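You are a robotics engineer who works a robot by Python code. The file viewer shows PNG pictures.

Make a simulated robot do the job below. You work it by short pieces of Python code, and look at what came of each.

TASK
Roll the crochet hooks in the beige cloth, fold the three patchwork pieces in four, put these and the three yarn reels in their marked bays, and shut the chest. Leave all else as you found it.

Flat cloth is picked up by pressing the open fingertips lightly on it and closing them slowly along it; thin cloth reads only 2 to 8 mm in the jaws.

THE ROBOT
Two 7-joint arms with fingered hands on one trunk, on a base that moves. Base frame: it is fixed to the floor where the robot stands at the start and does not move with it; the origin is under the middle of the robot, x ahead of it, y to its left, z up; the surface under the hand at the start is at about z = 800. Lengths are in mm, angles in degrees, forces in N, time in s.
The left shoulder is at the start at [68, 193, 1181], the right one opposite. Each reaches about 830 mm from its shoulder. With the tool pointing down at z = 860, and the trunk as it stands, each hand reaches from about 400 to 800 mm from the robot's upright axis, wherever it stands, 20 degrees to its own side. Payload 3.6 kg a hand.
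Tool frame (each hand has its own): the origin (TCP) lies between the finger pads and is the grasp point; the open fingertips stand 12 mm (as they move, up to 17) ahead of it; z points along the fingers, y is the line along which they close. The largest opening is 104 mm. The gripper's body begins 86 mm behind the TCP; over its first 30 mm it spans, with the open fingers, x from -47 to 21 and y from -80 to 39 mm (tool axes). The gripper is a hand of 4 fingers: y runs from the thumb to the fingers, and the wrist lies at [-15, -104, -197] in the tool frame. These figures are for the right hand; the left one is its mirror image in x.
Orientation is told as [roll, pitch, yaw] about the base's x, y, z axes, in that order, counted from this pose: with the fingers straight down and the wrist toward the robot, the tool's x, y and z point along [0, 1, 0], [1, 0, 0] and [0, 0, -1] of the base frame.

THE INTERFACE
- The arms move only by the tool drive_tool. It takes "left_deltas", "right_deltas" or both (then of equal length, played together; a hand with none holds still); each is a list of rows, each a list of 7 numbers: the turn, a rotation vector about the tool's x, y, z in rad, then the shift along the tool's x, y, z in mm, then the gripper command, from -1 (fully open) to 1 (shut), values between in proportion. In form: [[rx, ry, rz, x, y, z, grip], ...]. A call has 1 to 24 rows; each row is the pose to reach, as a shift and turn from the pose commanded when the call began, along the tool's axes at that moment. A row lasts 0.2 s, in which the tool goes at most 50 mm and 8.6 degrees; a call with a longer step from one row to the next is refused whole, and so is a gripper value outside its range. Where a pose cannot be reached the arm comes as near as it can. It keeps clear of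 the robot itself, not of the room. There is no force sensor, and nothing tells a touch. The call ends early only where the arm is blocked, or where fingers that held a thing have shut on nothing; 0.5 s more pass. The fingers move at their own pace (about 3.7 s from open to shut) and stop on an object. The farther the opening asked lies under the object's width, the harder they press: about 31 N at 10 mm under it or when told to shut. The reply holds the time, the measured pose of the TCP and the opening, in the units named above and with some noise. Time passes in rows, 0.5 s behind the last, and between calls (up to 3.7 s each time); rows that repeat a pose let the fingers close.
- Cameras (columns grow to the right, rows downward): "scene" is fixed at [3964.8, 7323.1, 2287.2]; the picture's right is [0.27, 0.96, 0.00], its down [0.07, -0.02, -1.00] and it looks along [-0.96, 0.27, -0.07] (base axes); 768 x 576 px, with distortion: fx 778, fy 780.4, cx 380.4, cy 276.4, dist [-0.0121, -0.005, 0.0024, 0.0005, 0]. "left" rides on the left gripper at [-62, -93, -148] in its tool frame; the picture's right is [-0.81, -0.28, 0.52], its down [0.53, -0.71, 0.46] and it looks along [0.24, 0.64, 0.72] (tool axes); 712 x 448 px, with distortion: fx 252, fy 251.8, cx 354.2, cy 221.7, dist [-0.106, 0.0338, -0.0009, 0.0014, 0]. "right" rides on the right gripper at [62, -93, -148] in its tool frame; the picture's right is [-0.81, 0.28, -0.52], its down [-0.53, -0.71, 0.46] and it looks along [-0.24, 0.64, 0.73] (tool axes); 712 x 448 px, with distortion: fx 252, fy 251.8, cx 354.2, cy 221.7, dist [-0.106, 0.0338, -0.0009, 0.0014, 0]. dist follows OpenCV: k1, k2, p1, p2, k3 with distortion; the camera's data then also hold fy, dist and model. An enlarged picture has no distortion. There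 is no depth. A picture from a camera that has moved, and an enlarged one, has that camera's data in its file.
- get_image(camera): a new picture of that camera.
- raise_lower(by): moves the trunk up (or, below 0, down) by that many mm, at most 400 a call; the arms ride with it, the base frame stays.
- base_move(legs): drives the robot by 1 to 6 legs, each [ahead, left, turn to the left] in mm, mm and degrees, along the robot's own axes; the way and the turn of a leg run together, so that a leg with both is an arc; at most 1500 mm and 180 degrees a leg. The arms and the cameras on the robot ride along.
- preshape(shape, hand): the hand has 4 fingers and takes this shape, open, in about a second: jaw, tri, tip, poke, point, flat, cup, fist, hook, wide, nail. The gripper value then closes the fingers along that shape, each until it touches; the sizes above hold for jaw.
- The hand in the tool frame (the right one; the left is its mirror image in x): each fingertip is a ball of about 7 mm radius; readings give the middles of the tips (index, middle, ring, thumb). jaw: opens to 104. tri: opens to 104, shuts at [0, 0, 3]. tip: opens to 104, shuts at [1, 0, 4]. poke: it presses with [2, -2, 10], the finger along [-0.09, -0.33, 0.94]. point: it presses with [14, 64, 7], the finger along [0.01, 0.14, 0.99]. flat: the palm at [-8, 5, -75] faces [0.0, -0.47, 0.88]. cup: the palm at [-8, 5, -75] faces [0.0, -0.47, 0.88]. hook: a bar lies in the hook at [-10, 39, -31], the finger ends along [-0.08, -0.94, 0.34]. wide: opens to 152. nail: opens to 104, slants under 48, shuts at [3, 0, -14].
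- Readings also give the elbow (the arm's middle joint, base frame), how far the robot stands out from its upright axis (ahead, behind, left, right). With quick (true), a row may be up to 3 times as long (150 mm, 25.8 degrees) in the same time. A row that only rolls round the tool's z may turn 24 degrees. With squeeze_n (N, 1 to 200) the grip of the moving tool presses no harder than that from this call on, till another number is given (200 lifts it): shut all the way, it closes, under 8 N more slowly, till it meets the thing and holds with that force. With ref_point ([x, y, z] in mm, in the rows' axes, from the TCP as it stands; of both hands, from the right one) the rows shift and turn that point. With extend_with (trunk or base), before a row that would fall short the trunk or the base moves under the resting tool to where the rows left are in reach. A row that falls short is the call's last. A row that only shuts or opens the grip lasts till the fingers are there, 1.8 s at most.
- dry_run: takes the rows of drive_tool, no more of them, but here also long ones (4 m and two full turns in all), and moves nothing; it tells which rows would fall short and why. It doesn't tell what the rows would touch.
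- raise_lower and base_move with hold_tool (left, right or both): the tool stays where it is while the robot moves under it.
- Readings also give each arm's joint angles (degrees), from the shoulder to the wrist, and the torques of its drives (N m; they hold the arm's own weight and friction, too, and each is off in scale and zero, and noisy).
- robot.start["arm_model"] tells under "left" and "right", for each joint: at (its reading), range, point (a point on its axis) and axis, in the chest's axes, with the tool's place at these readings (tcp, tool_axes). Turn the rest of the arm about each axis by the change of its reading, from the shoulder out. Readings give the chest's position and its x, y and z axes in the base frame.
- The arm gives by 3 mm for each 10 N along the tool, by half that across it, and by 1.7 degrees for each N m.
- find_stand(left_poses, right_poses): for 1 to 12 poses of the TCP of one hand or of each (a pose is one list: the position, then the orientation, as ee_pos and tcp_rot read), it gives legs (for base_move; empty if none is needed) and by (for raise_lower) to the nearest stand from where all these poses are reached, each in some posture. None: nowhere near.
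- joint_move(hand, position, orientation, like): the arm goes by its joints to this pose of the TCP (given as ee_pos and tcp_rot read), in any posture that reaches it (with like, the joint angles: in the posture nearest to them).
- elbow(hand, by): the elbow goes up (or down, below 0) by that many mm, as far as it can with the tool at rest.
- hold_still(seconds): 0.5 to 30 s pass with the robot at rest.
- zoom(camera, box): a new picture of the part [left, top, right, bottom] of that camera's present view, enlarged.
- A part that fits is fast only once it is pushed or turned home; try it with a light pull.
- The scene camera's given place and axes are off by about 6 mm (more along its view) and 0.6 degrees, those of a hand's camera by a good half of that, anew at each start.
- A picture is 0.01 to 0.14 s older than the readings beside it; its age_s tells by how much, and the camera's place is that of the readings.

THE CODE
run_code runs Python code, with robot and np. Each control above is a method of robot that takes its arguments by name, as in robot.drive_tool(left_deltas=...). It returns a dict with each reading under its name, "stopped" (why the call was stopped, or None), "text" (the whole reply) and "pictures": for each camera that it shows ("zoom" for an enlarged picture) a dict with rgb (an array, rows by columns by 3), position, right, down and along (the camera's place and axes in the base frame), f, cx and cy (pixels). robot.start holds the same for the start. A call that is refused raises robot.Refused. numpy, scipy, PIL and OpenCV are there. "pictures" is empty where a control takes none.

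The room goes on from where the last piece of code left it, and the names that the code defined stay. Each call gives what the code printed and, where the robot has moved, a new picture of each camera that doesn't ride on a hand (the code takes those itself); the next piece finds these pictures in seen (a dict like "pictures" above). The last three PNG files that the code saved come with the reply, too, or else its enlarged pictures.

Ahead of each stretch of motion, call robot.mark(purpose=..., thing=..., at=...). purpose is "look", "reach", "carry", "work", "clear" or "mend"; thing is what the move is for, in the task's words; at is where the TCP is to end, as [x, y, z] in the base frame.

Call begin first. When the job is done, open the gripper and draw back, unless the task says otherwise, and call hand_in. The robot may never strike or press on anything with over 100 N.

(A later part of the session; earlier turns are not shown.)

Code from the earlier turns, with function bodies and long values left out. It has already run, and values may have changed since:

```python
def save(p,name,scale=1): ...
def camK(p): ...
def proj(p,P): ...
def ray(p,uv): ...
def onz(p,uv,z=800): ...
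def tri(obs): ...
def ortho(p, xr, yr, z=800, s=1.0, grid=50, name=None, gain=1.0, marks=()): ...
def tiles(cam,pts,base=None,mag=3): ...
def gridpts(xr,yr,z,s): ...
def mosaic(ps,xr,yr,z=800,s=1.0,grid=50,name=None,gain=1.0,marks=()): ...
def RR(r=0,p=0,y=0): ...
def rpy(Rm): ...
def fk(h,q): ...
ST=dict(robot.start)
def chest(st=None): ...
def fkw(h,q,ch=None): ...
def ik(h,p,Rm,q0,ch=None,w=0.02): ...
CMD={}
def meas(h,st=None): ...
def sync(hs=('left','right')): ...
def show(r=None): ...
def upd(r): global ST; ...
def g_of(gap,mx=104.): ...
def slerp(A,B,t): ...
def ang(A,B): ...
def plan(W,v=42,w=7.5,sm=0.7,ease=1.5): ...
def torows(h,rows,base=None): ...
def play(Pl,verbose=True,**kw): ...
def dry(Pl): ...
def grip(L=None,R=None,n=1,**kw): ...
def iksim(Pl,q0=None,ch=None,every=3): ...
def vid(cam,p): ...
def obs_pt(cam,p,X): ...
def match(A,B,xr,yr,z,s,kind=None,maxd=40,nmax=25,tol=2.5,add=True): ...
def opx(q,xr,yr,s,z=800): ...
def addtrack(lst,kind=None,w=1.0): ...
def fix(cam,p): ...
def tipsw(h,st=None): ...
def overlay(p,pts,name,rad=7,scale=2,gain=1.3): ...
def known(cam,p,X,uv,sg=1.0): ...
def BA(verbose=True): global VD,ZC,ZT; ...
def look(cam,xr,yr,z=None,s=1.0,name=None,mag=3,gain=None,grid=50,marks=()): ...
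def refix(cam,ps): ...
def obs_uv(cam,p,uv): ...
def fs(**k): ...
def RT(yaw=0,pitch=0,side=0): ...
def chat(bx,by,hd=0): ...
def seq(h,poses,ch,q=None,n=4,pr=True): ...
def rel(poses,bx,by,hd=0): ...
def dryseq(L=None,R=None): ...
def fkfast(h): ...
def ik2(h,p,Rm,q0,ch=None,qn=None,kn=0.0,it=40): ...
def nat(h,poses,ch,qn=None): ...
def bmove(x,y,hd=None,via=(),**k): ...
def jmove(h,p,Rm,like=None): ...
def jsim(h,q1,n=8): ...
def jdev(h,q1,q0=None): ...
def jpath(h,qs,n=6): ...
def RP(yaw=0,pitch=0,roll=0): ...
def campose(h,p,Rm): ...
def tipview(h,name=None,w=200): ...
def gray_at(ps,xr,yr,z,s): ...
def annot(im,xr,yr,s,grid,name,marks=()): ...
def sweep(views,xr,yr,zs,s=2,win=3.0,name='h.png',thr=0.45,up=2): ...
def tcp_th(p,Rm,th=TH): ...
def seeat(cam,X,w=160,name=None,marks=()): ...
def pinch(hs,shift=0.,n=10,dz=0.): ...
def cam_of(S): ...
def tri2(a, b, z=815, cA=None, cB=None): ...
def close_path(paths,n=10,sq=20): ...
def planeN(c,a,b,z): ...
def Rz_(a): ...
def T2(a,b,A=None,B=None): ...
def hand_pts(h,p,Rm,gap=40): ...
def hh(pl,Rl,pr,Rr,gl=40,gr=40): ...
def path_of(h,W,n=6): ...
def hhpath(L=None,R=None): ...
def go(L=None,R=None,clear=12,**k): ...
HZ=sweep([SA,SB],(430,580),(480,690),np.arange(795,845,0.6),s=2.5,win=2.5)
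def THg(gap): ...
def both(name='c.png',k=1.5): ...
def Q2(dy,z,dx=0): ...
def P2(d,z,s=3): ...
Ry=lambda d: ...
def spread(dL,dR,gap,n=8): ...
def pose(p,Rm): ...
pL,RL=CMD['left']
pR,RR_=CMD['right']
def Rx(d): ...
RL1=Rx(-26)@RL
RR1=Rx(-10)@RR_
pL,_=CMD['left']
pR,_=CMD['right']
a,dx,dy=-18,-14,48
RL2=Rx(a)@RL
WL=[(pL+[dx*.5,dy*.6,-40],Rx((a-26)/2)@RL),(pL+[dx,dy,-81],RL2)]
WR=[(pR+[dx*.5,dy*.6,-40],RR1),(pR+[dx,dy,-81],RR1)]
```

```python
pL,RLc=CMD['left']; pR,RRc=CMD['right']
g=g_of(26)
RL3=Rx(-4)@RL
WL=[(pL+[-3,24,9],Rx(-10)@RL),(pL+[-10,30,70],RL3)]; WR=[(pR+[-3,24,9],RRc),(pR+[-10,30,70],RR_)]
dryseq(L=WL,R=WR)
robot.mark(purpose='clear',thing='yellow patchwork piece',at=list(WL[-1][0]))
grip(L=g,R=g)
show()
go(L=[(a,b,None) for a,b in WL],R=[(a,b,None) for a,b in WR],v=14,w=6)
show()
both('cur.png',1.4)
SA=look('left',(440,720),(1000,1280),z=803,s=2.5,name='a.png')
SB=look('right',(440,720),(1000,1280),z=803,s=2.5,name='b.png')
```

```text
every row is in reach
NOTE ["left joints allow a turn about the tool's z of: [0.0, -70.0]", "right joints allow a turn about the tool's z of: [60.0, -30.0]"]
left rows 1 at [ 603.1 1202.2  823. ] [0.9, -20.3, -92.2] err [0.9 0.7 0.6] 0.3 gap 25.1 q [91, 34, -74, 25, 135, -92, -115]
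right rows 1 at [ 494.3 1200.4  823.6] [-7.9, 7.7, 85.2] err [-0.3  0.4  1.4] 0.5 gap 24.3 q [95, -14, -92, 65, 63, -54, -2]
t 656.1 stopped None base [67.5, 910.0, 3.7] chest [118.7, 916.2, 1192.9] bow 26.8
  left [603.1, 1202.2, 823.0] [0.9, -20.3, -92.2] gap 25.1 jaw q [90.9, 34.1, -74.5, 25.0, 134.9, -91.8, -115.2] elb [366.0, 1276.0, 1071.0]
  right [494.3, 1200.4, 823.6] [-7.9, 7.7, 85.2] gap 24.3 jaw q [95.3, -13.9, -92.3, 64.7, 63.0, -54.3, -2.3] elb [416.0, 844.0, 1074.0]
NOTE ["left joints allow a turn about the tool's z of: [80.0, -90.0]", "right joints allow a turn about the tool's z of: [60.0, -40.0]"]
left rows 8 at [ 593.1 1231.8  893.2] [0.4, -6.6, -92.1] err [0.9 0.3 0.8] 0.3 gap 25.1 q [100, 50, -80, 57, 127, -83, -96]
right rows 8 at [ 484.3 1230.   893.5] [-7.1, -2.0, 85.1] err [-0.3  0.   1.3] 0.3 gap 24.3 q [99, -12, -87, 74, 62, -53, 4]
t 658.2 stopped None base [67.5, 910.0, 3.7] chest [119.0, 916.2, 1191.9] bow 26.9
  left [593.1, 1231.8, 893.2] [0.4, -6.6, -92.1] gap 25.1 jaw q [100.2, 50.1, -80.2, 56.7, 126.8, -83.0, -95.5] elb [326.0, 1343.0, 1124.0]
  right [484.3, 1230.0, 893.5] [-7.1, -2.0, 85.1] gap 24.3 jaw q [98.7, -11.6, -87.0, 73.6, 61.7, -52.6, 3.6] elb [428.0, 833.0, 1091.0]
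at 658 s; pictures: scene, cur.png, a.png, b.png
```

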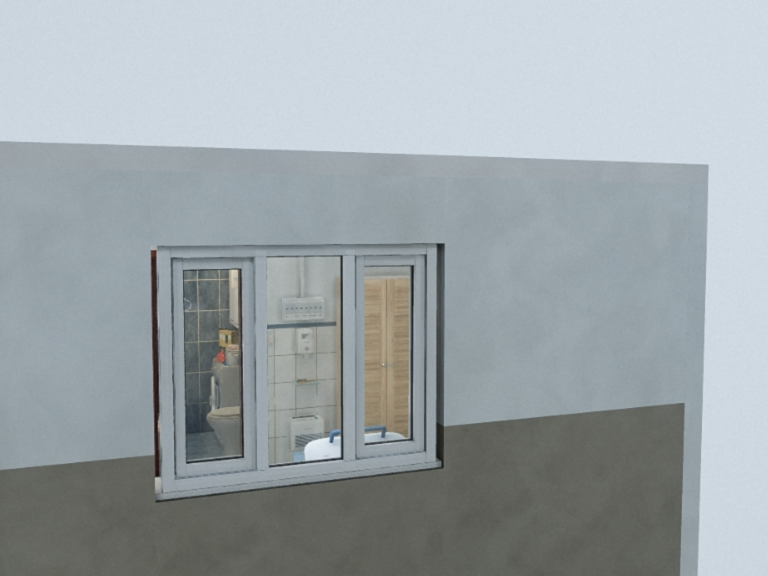

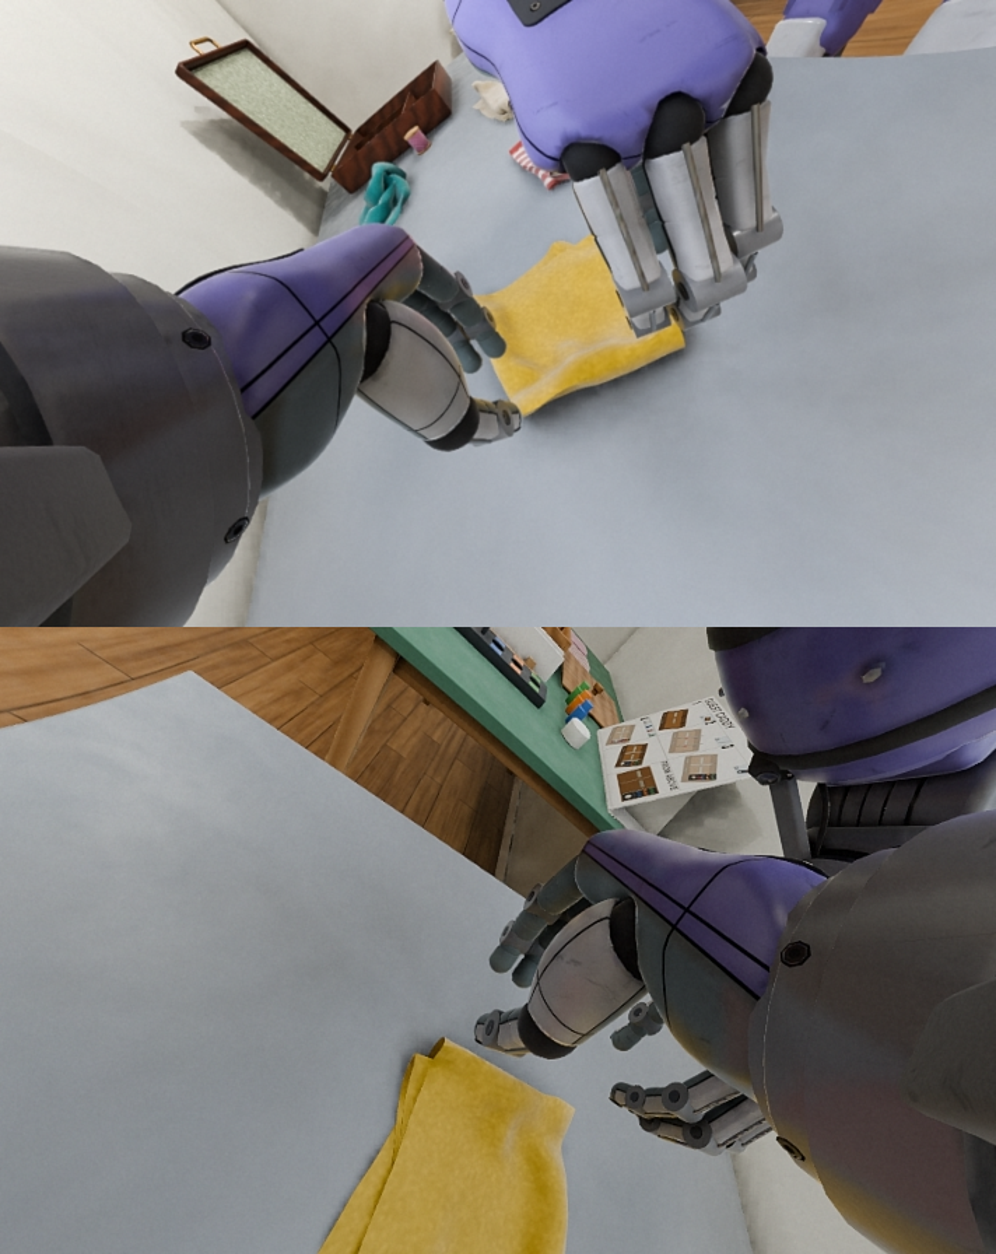

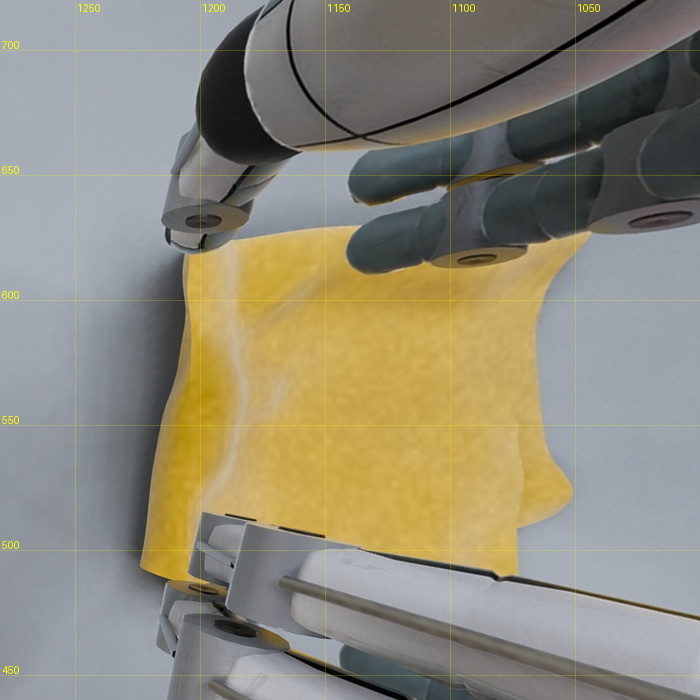

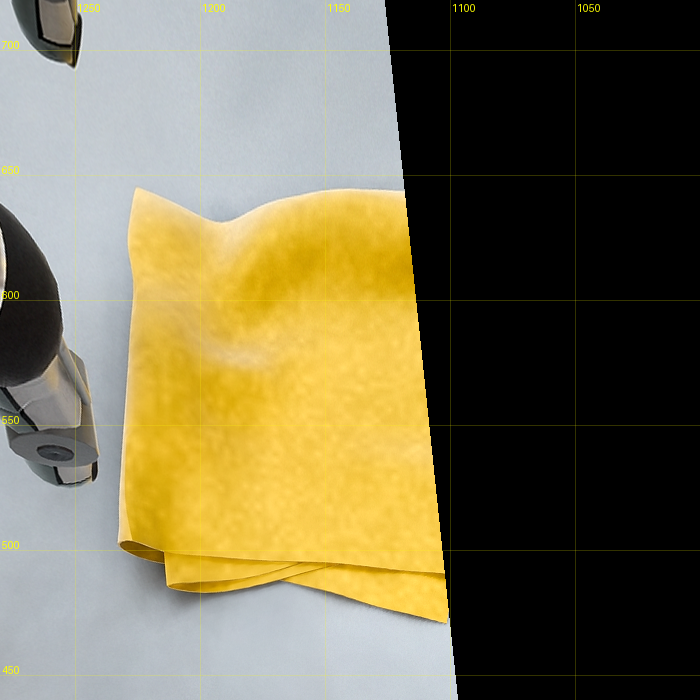

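```python
pL,RLc=CMD['left']; pR,RRc=CMD['right']
g=g_of(42)
WL=[(np.array([590,1190,950.]),RT(-65,-4),g),(np.array([560,1060,975.]),RT(-10,-8),g)]
WR=[(np.array([490,1080,950.]),RT(60,-3),g),(np.array([560,800,975.]),RT(10,-8),g)]
dryseq(L=[w[:2] for w in WL],R=[w[:2] for w in WR])
go(L=WL,R=WR,v=42,test=True)
```

```text
every row is in reach
hand clearance 37
rows 13
every row is in reach
left fingertips at the last pose, as now bent (base frame): [[580.0, 1051.0, 974.0], [583.0, 1068.0, 974.0], [586.0, 1084.0, 978.0], [541.0, 1064.0, 969.0]]
right fingertips at the last pose, as now bent (base frame): [[578.0, 809.0, 973.0], [581.0, 792.0, 973.0], [585.0, 776.0, 977.0], [539.0, 796.0, 968.0]]
at 658 s; pictures: scene
```

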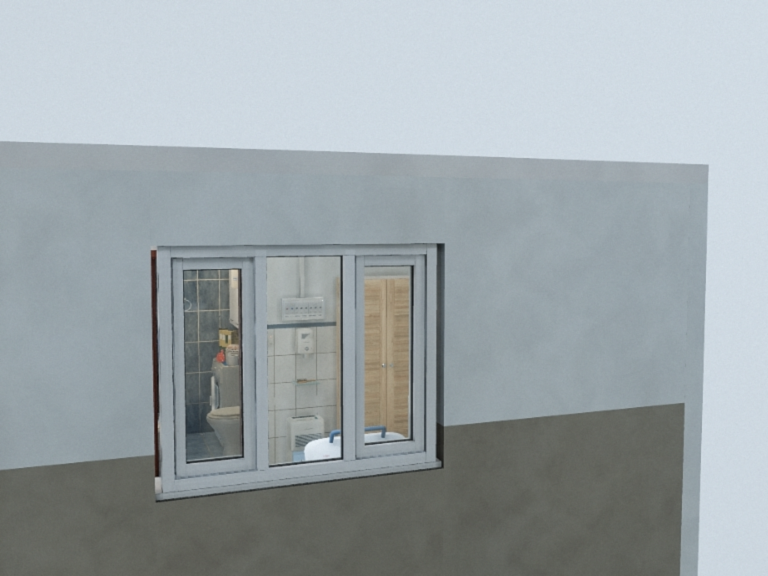

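```python
robot.mark(purpose='reach',thing='teal patchwork piece',at=[600,570,975])
go(L=WL,R=WR,v=42)
YA=look('left',(440,720),(1000,1280),z=803,s=2.0,name='y.png')
bmove(98,680,3.7)
show()
both('cur.png',1.4)
SA=look('left',(640,900),(500,820),z=806,s=2.5,name='a.png')
SB=look('right',(640,900),(500,820),z=806,s=2.5,name='b.png')
```

```text
NOTE ["left joints allow a turn about the tool's z of: [220.0, -110.0]", "right joints allow a turn about the tool's z of: [100.0, -230.0]"]
left rows 13 at [ 560.8 1060.4  975.7] [-0.1, -8.5, -9.9] err [0.8 0.4 0.7] 0.5 gap 40.8 q [110, 55, -88, 130, 43, -70, 69]
right rows 13 at [560.1 799.7 974.9] [0.4, -8.2, 9.9] err [ 0.1 -0.3 -0.1] 0.4 gap 40.5 q [94, 57, -70, 134, 40, -80, 68]
t 664.1 stopped None base [97.6, 692.0, 3.0] chest [146.7, 692.0, 1191.3] bow 27.0
  left [589.8, 832.1, 975.4] [0.0, -8.4, -10.6] gap 40.8 jaw q [109.9, 55.2, -87.7, 129.5, 43.2, -69.5, 68.6] elb [343.0, 1135.0, 1159.0]
  right [585.8, 571.4, 974.7] [0.4, -8.1, 9.5] gap 40.5 jaw q [94.3, 57.4, -70.6, 134.2, 39.9, -80.2, 68.2] elb [367.1, 262.0, 1118.0]
t 664.1 stopped None base [97.6, 692.0, 3.0] chest [146.7, 692.0, 1191.3] bow 27.0
  left [589.8, 832.1, 975.4] [0.0, -8.4, -10.6] gap 40.8 jaw q [109.9, 55.2, -87.7, 129.5, 43.2, -69.5, 68.6] elb [343.0, 1135.0, 1159.0]
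  right [585.8, 571.4, 974.7] [0.4, -8.1, 9.5] gap 40.5 jaw q [94.3, 57.4, -70.6, 134.2, 39.9, -80.2, 68.2] elb [367.1, 262.0, 1118.0]
at 664 s; pictures: scene, cur.png, a.png, b.png
```

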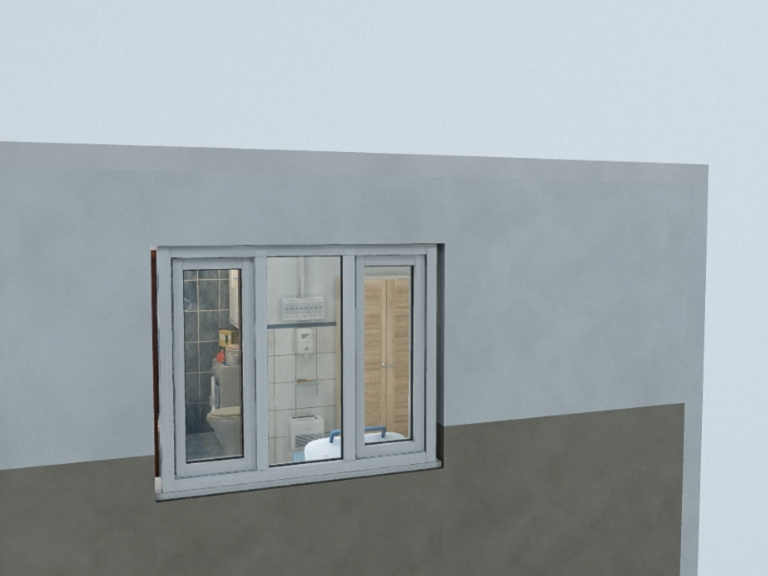

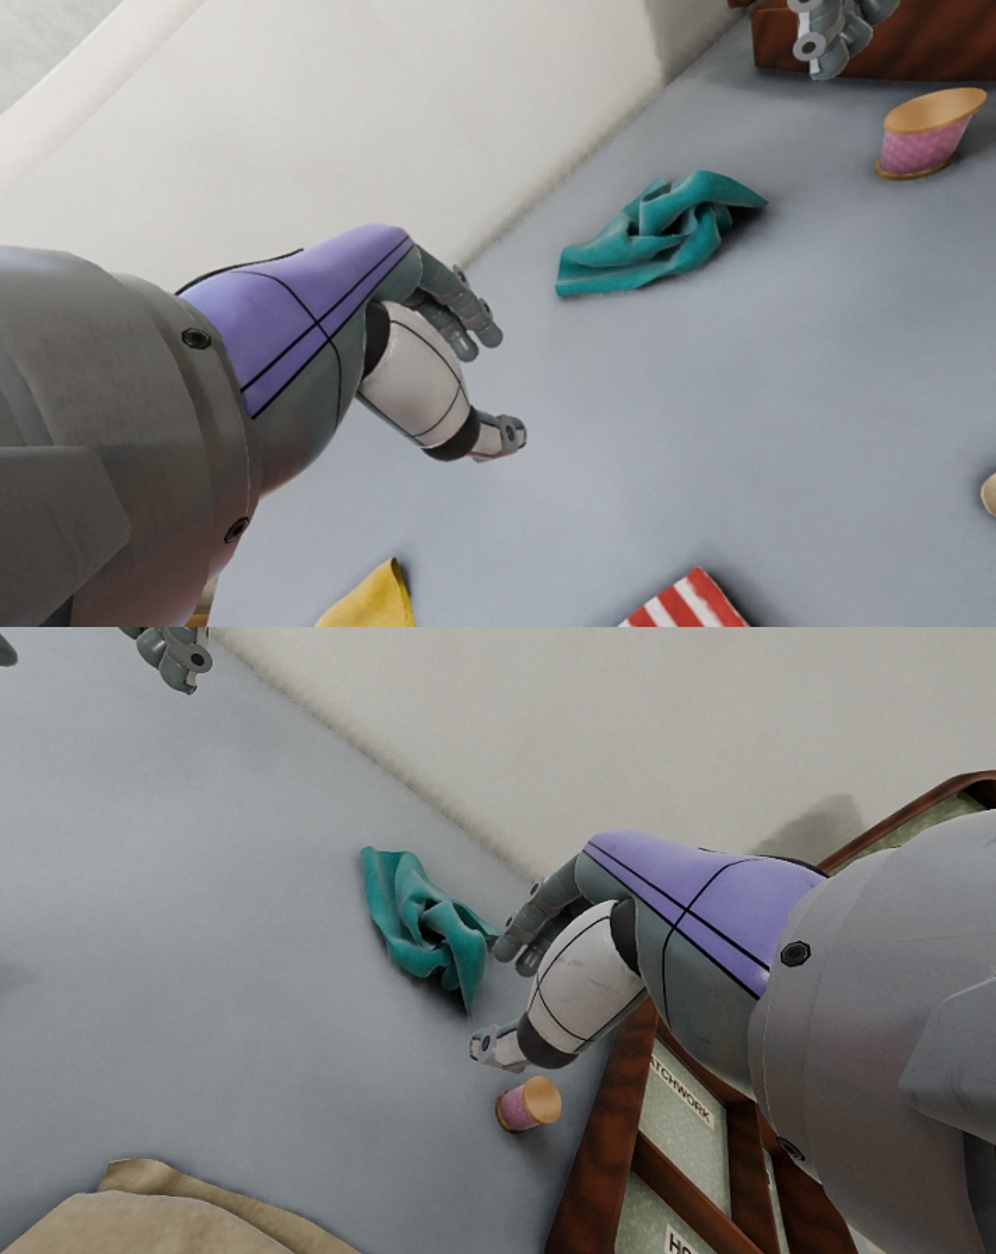

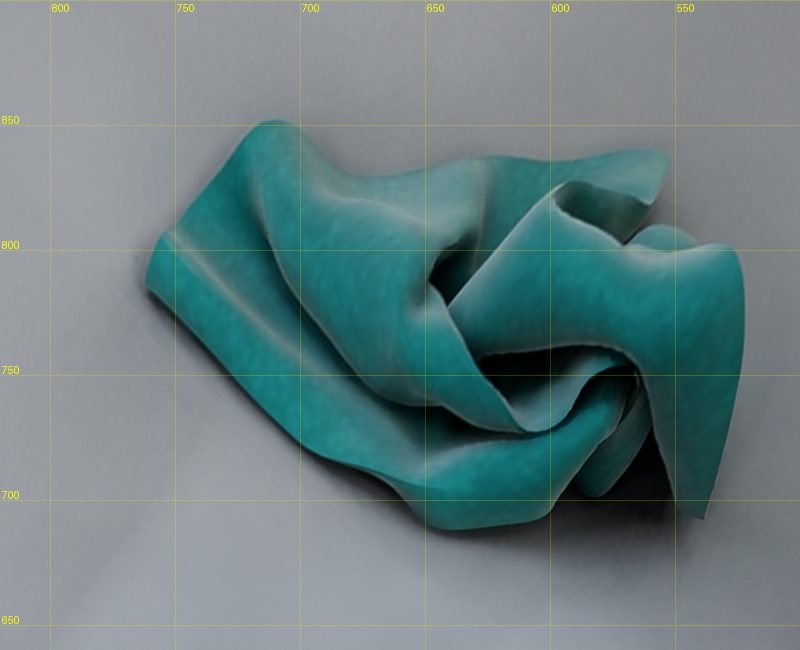

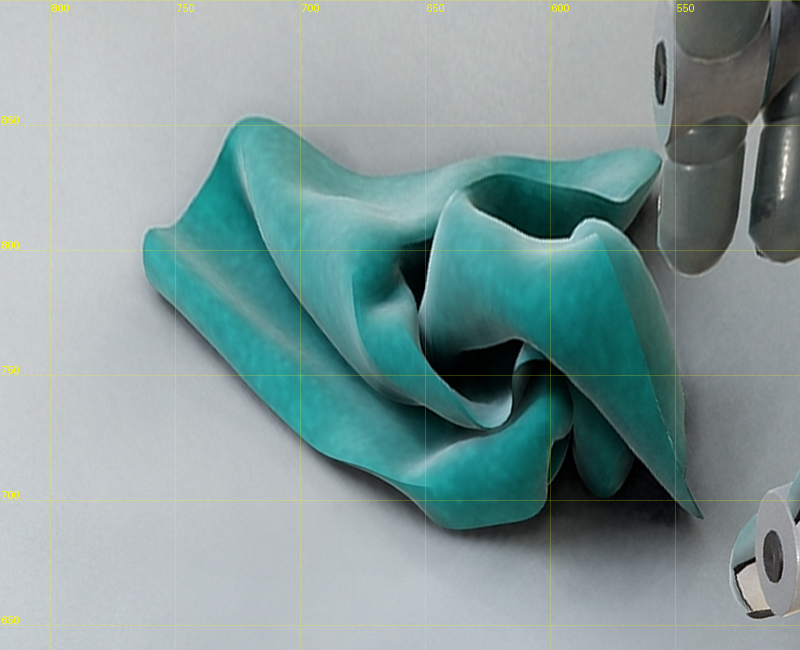

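```python
HM=sweep([SA,SB],(660,880),(510,790),np.arange(798,875,1.5),s=2,win=3.0,name='h.png')
for x in range(690,790,10):
    print(x,[ (y,int(round(HZ(x,y)))) if np.isfinite(HZ(x,y)) else (y,None) for y in range(540,600,8)])
seeat('right',[735,560,825],w=110,name='s1.png')
seeat('left',[735,560,825],w=110,name='s2.png')
```

```text
690 [(540, 800), (548, 799), (556, 800), (564, 801), (572, 801), (580, 802), (588, 803), (596, 802)]
700 [(540, 800), (548, 801), (556, 800), (564, 801), (572, 801), (580, 802), (588, 803), (596, 801)]
710 [(540, 802), (548, 802), (556, 801), (564, 801), (572, 801), (580, 801), (588, 802), (596, 800)]
720 [(540, 802), (548, 802), (556, 800), (564, 801), (572, 801), (580, 800), (588, 800), (596, 799)]
730 [(540, 802), (548, 803), (556, 802), (564, 802), (572, 801), (580, 799), (588, 799), (596, 799)]
740 [(540, None), (548, None), (556, None), (564, None), (572, None), (580, None), (588, None), (596, None)]
750 [(540, None), (548, None), (556, None), (564, None), (572, None), (580, None), (588, None), (596, None)]
760 [(540, None), (548, None), (556, None), (564, None), (572, None), (580, None), (588, None), (596, None)]
770 [(540, None), (548, None), (556, None), (564, None), (572, None), (580, None), (588, None), (596, None)]
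780 [(540, None), (548, None), (556, None), (564, None), (572, None), (580, None), (588, None), (596, None)]
at 664 s; pictures: h.png, s1.png, s2.png
```

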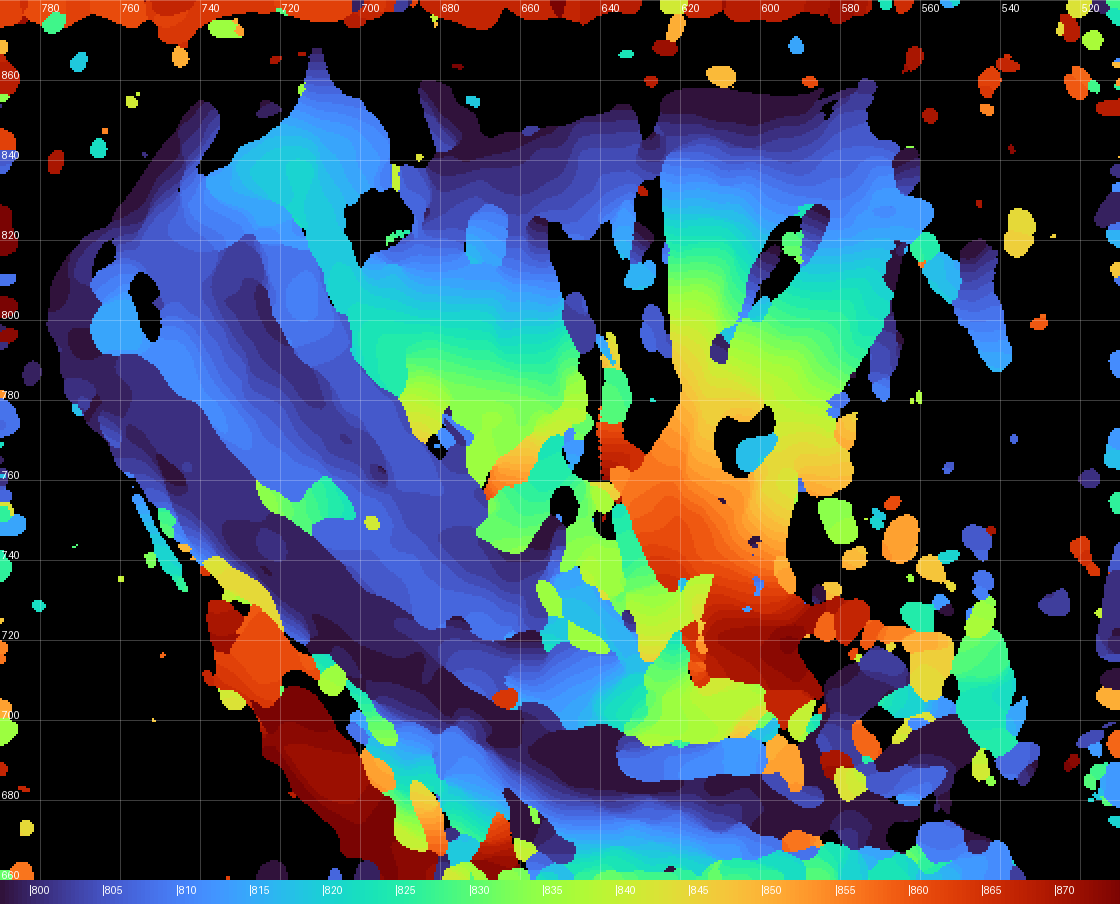

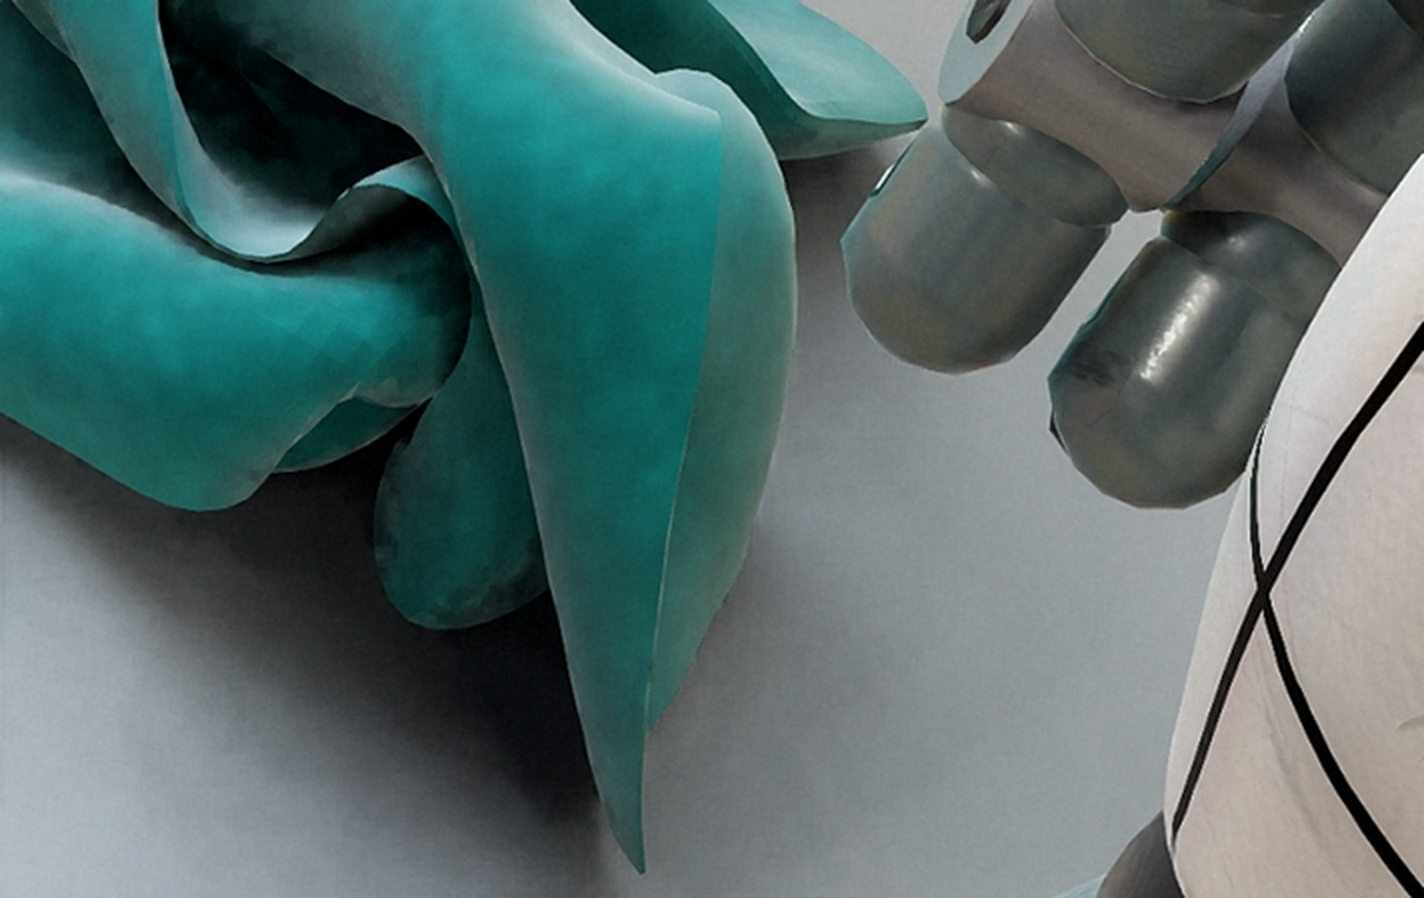

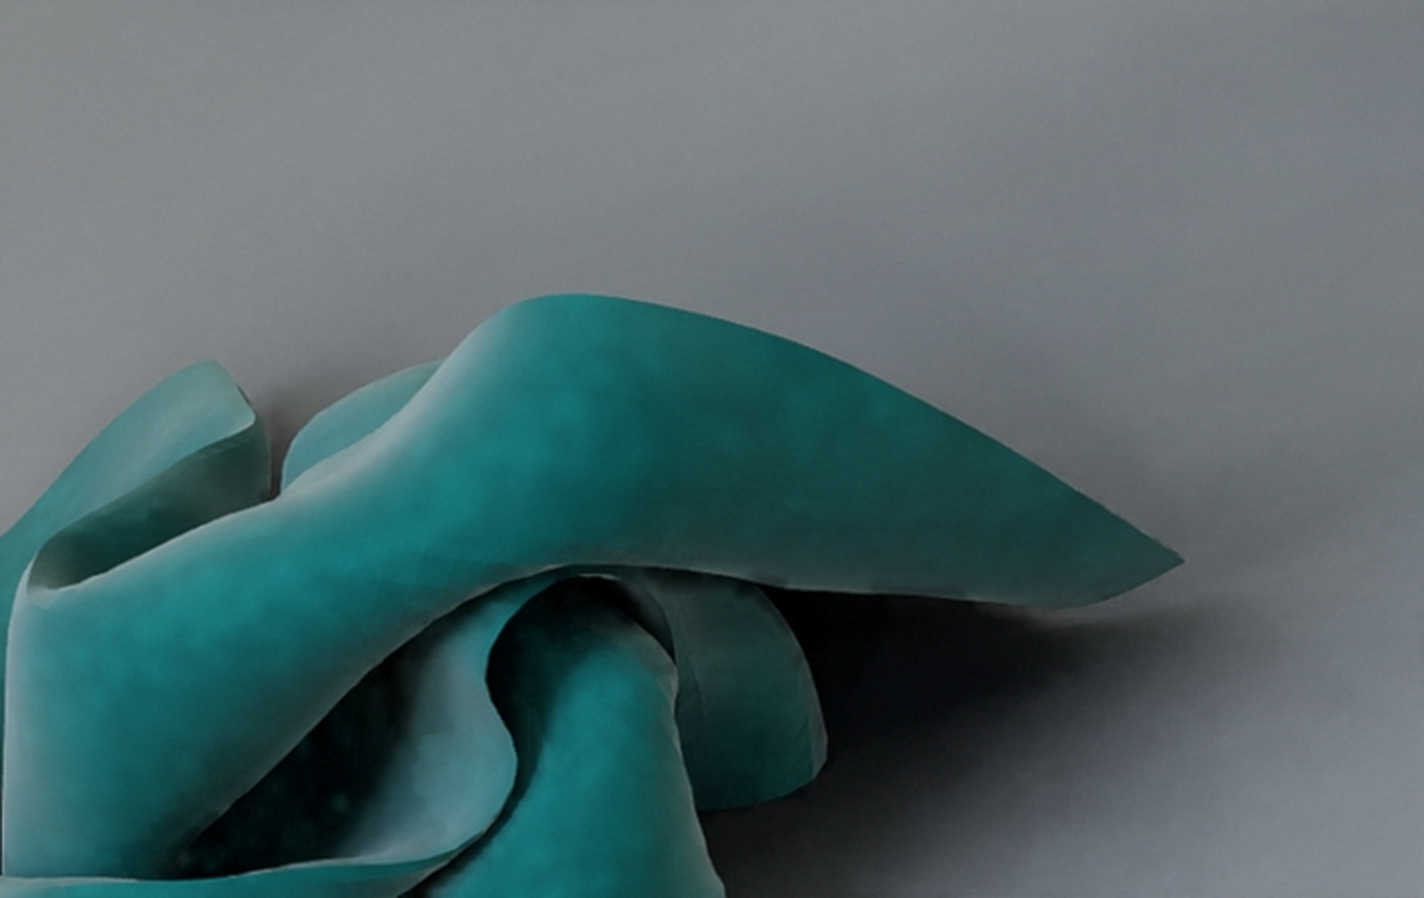

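```python
A=seeat('right',[735,560,825],w=110,name='s1.png')
B=seeat('left',[735,560,825],w=110,name='s2.png')
print(type(A), A['rgb'].shape if isinstance(A,dict) else None)
def rayd(p,uv):
    d=np.array(p['along'])+np.array(p['right'])*(uv[0]-p['cx'])/p['f']+np.array(p['down'])*(uv[1]-p['cy'])/p['f']
    return np.array(p['position'],float),d/np.linalg.norm(d)
def x2(o1,d1,o2,d2):
    M=np.array([[d1@d1,-d1@d2],[d1@d2,-d2@d2]]); t=np.linalg.solve(M,[(o2-o1)@d1,(o2-o1)@d2])
    a=o1+t[0]*d1; b=o2+t[1]*d2; n=np.cross(d1,d2); n/=np.linalg.norm(n)
    return (a+b)/2,(a-b)@n
def curve3(A,ca,B,cb,k=2.,off=0.):
    cb=np.array(cb,float); t=np.linspace(0,len(cb)-1,400); cbi=np.c_[np.interp(t,range(len(cb)),cb[:,0]),np.interp(t,range(len(cb)),cb[:,1])]
    out=[]
    for u in ca:
        o1,d1=rayd(A,np.array(u)/k); r=[x2(o1,d1,*rayd(B,v/k)) for v in cbi]
        e=np.array([q[1] for q in r])-off; i=np.argmin(abs(e)); out.append(r[i][0]); print(u,np.round(cbi[i]),np.round(r[i][0],1),round(e[i],1))
    return np.array(out)
P,e=x2(*rayd(A,np.array([643,872])/2),*rayd(B,np.array([1183,561])/2)); print(P,e)
E1=curve3(A,[(646,780),(652,680),(668,540),(695,400),(712,280),(720,130)],B,[(1183,561),(1100,502),(1000,440),(900,382),(800,338),(700,308),(580,293),(520,303),(470,338)],off=e)
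E2=curve3(A,[(620,840),(600,800),(570,680),(545,570),(515,400),(480,280),(440,170)],B,[(1183,561),(1140,585),(1100,600),(1040,607),(900,596),(750,580),(600,563),(500,583),(400,640)],off=e)
```

```text
<class 'dict'> (449, 712, 3)
[692.84534257 538.15337725 805.27572053] -0.535578590599625
(646, 780) [1121.  517.] [692.5 546.3 819.2] 0.1
(652, 680) [1052.  472.] [693.  554.3 832.7] 0.0
(668, 540) [945. 408.] [695.8 563.8 849. ] 0.0
(695, 400) [823. 348.] [702.1 571.5 861.9] 0.1
(712, 280) [709. 311.] [708.8 578.2 870.8] 0.1
(720, 130) [532. 301.] [722.6 587.  875.9] 0.0
(620, 840) [1126.  590.] [696.8 541.7 802.4] 0.0
(600, 800) [1080.  602.] [698.1 546.6 804.3] -0.0
(570, 680) [963. 601.] [701.3 558.9 814.2] -0.0
(545, 570) [862. 592.] [703.2 569.8 824.5] 0.1
(515, 400) [709. 575.] [707.1 585.1 839.3] -0.0
(480, 280) [613. 564.] [706.4 596.9 851.6] 0.1
(440, 170) [492. 587.] [711.5 607.7 855.9] 0.0
at 664 s; pictures: s1.png, s2.png
```

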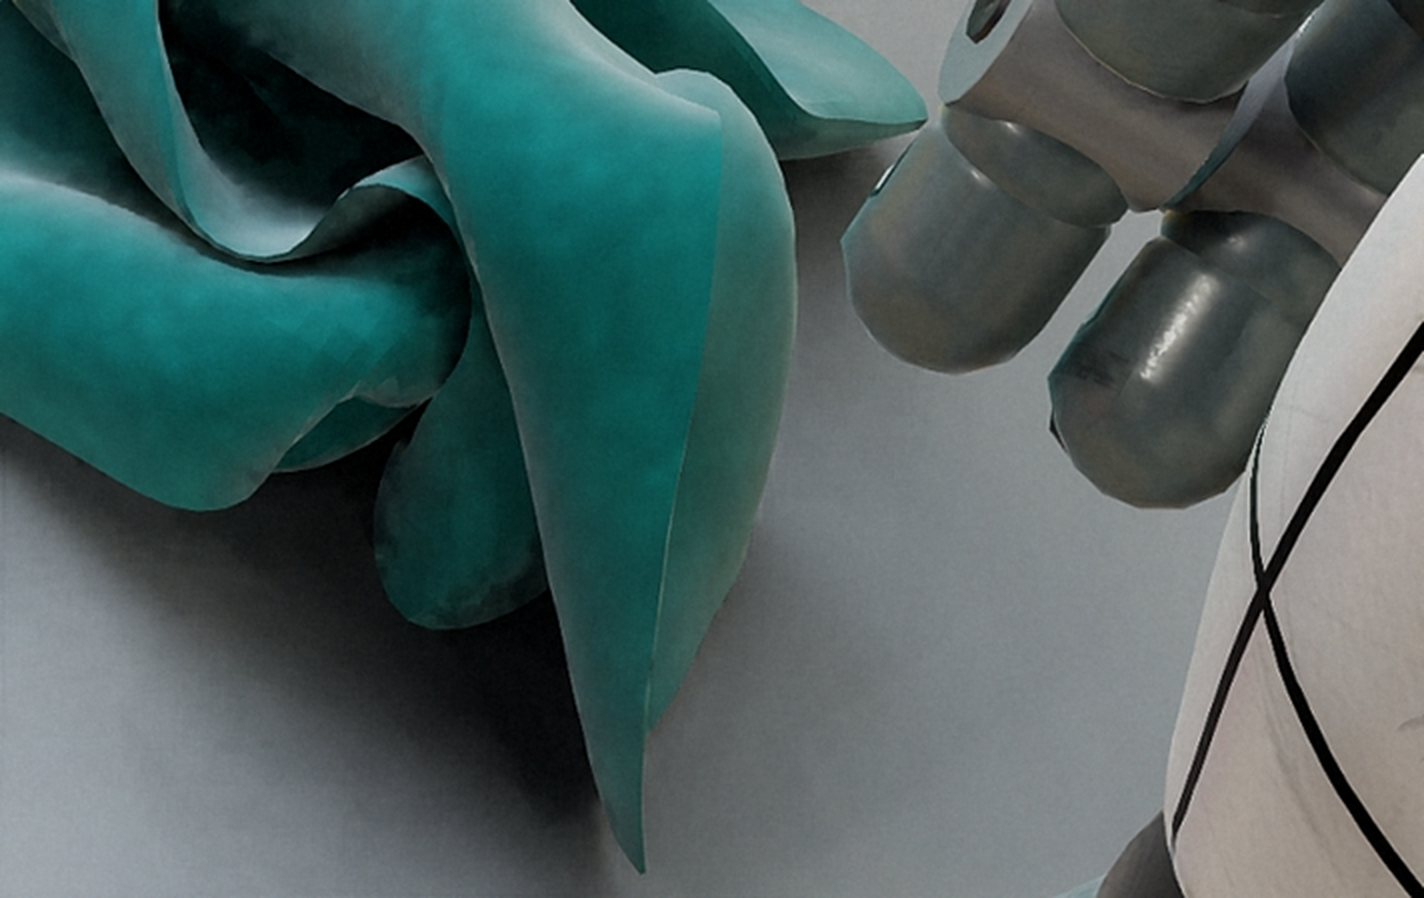

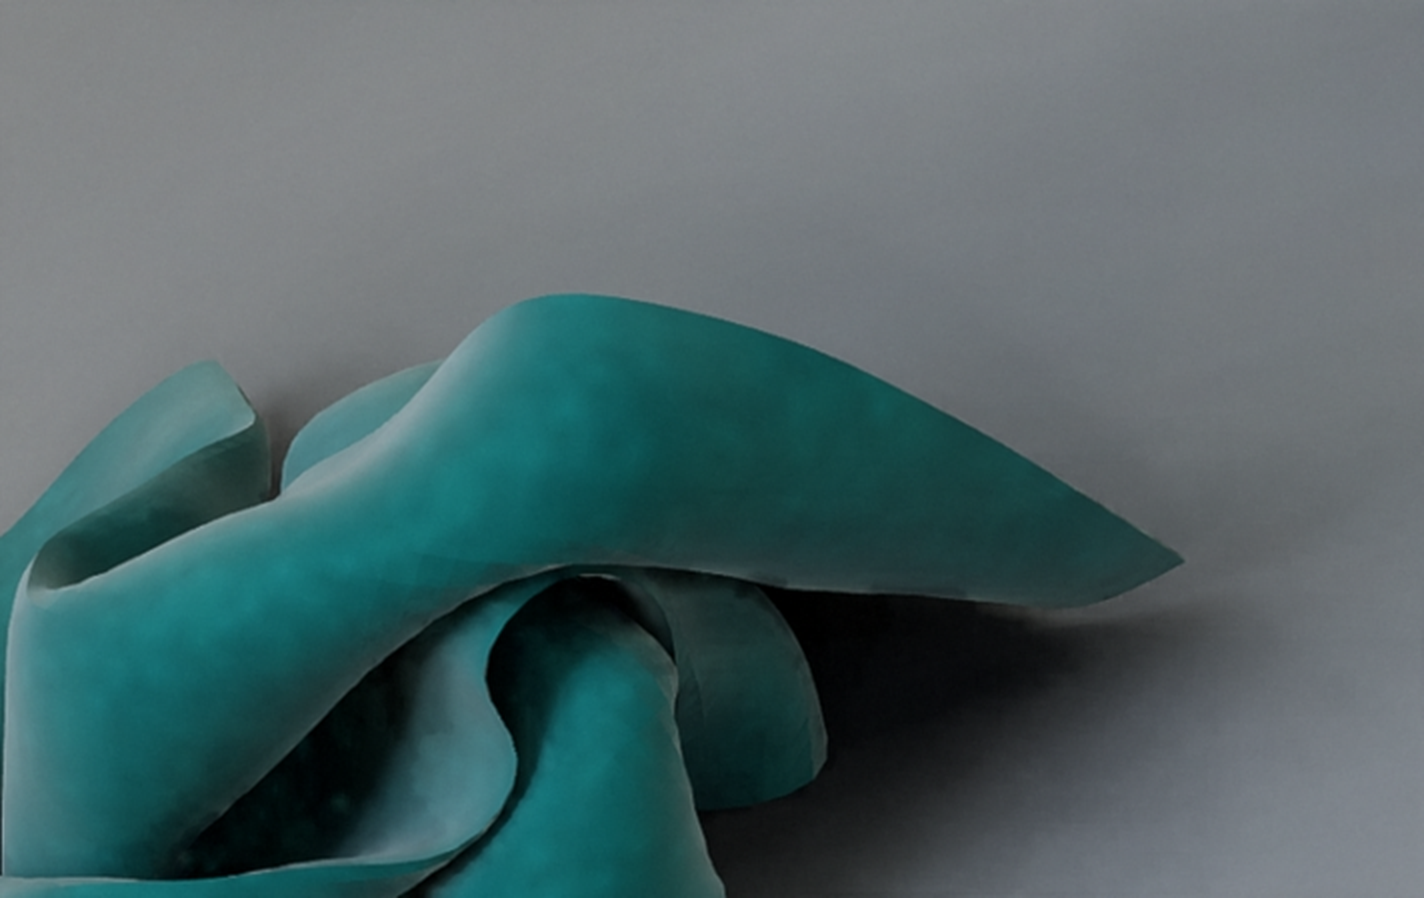

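```python
for s in (25,-25):
    Rm=RT(-8,-4,s); print(s,np.round(Rm[:,2],2),np.round(Rm[:,1],2))
print(np.round(RT(-42,0,84),2))
print(THg(30),ST['right_fingertips'])
```

```text
25 [ 0.12  0.41 -0.9 ] [ 0.99 -0.14  0.07]
-25 [ 0.   -0.43 -0.9 ] [ 0.99 -0.14  0.07]
[[ 0.07  0.74  0.67]
 [ 0.08 -0.67  0.74]
 [ 0.99  0.   -0.1 ]]
[  0.  -22.5   3. ] [[5.6, 28.1, 4.3], [-10.7, 28.6, 3.9], [-27.1, 27.9, 0.4], [-0.1, -29.0, 2.9]]
at 664 s; pictures: none, as the robot has not moved
```

```python
Rt=RT(-8,-4,25); Pt=np.array([698.,556,825])
pre=Pt-Rt[:,2]*48
dryseq(R=[(pre,Rt),(Pt,Rt)])
robot.mark(purpose='reach',thing='teal patchwork piece',at=list(Pt))
go(R=[(pre+[-25,-3,35],RT(-4,-5,18),g_of(30)),(pre,Rt,g_of(30))],v=35)
show()
tipview('right',name='t.png')
B=seeat('left',[700,556,835],w=110,name='s2.png',marks=[Pt])
```

```text
every row is in reach
NOTE ["right joints allow a turn about the tool's z of: [160.0, -20.0]"]
right rows 7 at [692.4 536.7 868.2] [25.2, -4.0, -8.0] err [ 0.2  0.4 -0.2] 0.2 gap 31.3 q [80, 56, -68, 103, 39, -44, 76]
t 666.0 stopped None base [97.6, 691.8, 3.0] chest [146.7, 692.2, 1191.4] bow 27.0
  left [589.8, 832.3, 975.3] [0.0, -8.4, -10.6] gap 40.8 jaw q [109.9, 55.2, -87.7, 129.5, 43.2, -69.5, 68.6] elb [343.0, 1135.0, 1159.0]
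  right [692.4, 536.7, 868.2] [25.2, -4.0, -8.0] gap 31.3 jaw q [79.5, 56.0, -68.4, 103.0, 39.3, -44.5, 76.2] elb [349.0, 266.0, 1071.0]
at 666 s; pictures: scene, t.png, s2.png
```

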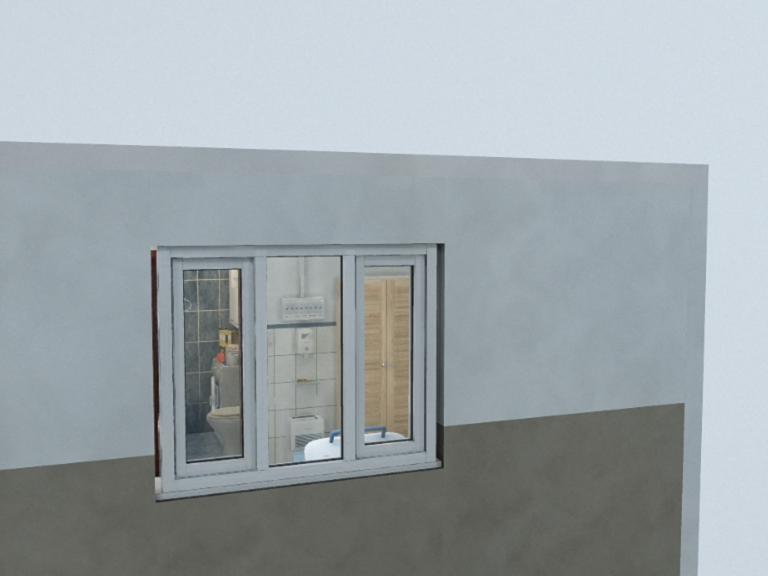

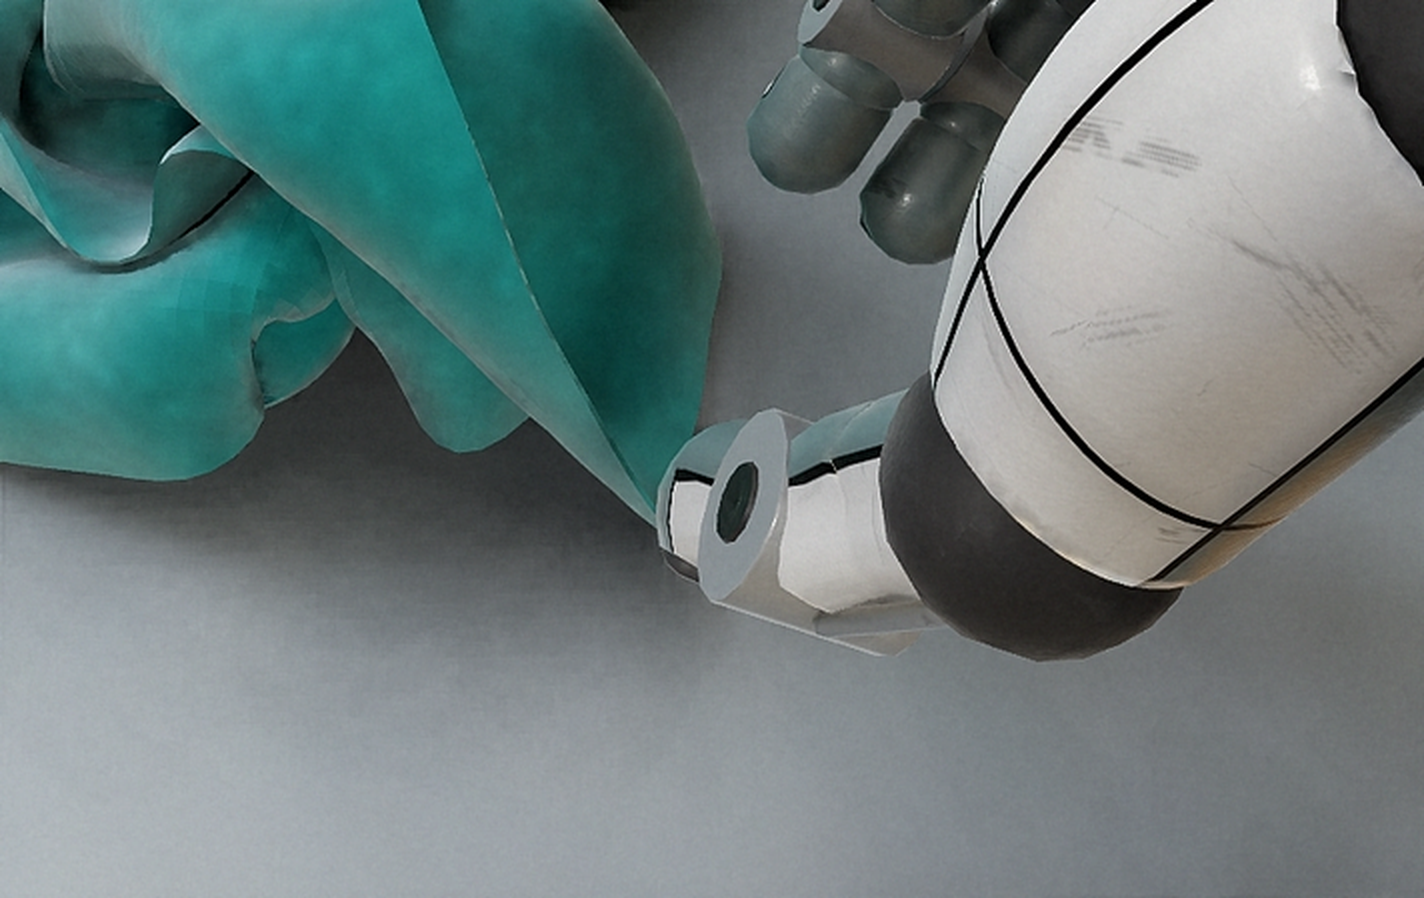

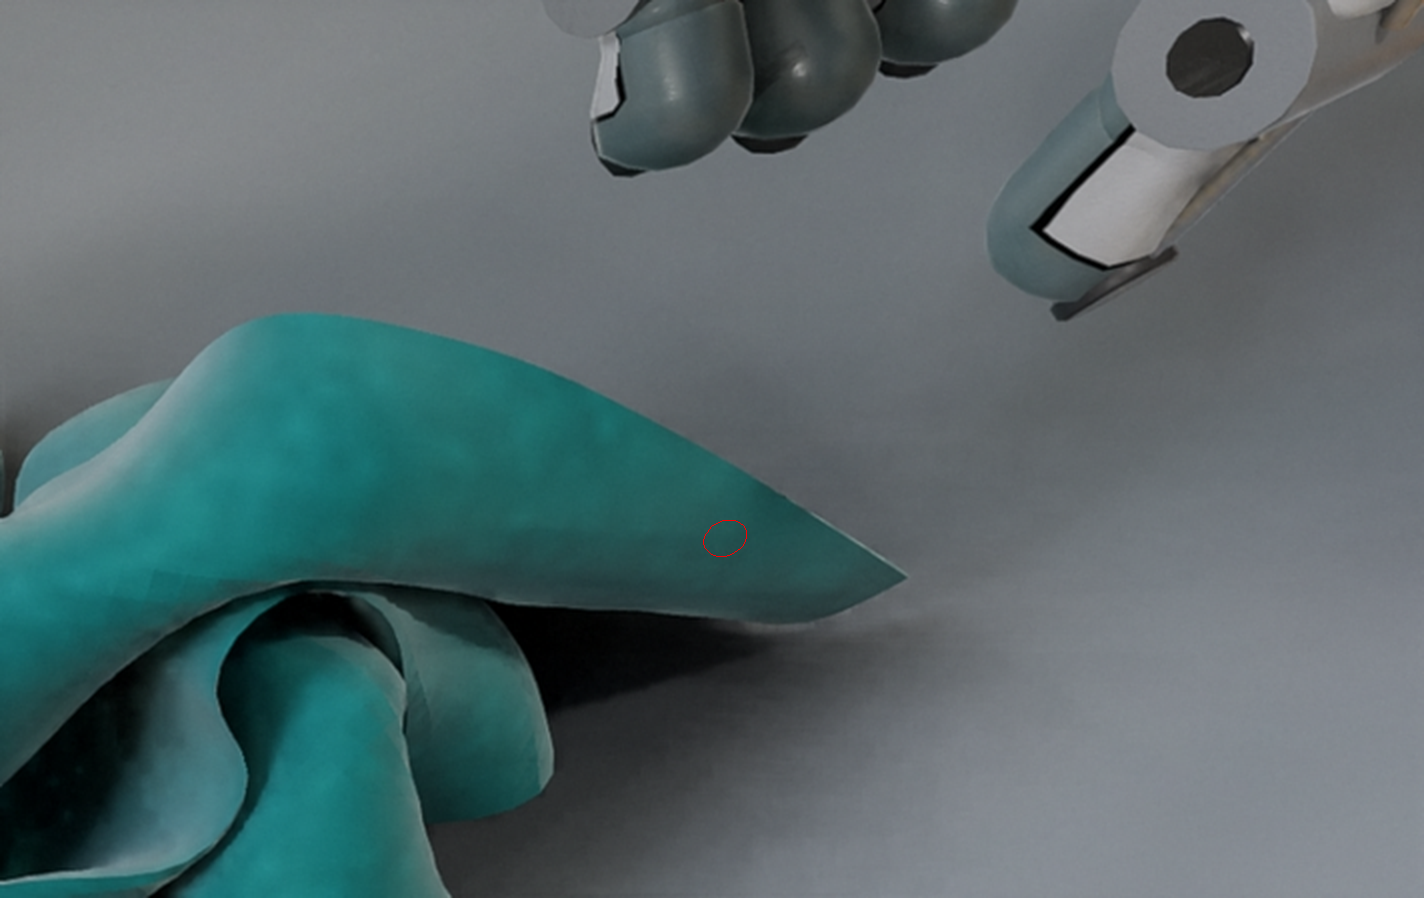

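```python
C=tipview('right',name='t.png')
print(type(C))
E3=curve3(C,[(700,420),(712,330),(722,260),(700,180),(675,110),(640,55)],A,[(645,760),(650,735),(700,640),(745,560),(775,450),(790,340),(795,250),(770,140),(700,70)])
E4=curve3(C,[(650,495),(600,415),(550,330),(500,200),(460,100)],A,[(643,872),(646,780),(652,680),(668,540),(695,400),(712,280),(720,130)])
```

```text
<class 'dict'>
(700, 420) [662. 712.] [716.9 544.7 801.9] 0.1
(712, 330) [708. 625.] [731.3 545.4 803.5] -0.0
(722, 260) [746. 555.] [743.  545.9 805.4] 0.1
(700, 180) [772. 460.] [749.  551.4 815.8] -0.1
(675, 110) [786. 372.] [755.5 557.1 823.1] -0.0
(640, 55) [792. 297.] [755.  563.3 834.2] 0.1
(650, 495) [648. 754.] [690.3 549.1 826. ] 0.1
(600, 415) [656. 648.] [692.9 556.6 837.5] 0.1
(550, 330) [668. 543.] [695.4 563.7 849.3] -0.1
(500, 200) [696. 395.] [702.7 571.7 862.2] 0.1
(460, 100) [712. 283.] [708.9 578.  870.6] -0.0
at 666 s; pictures: t.png
```

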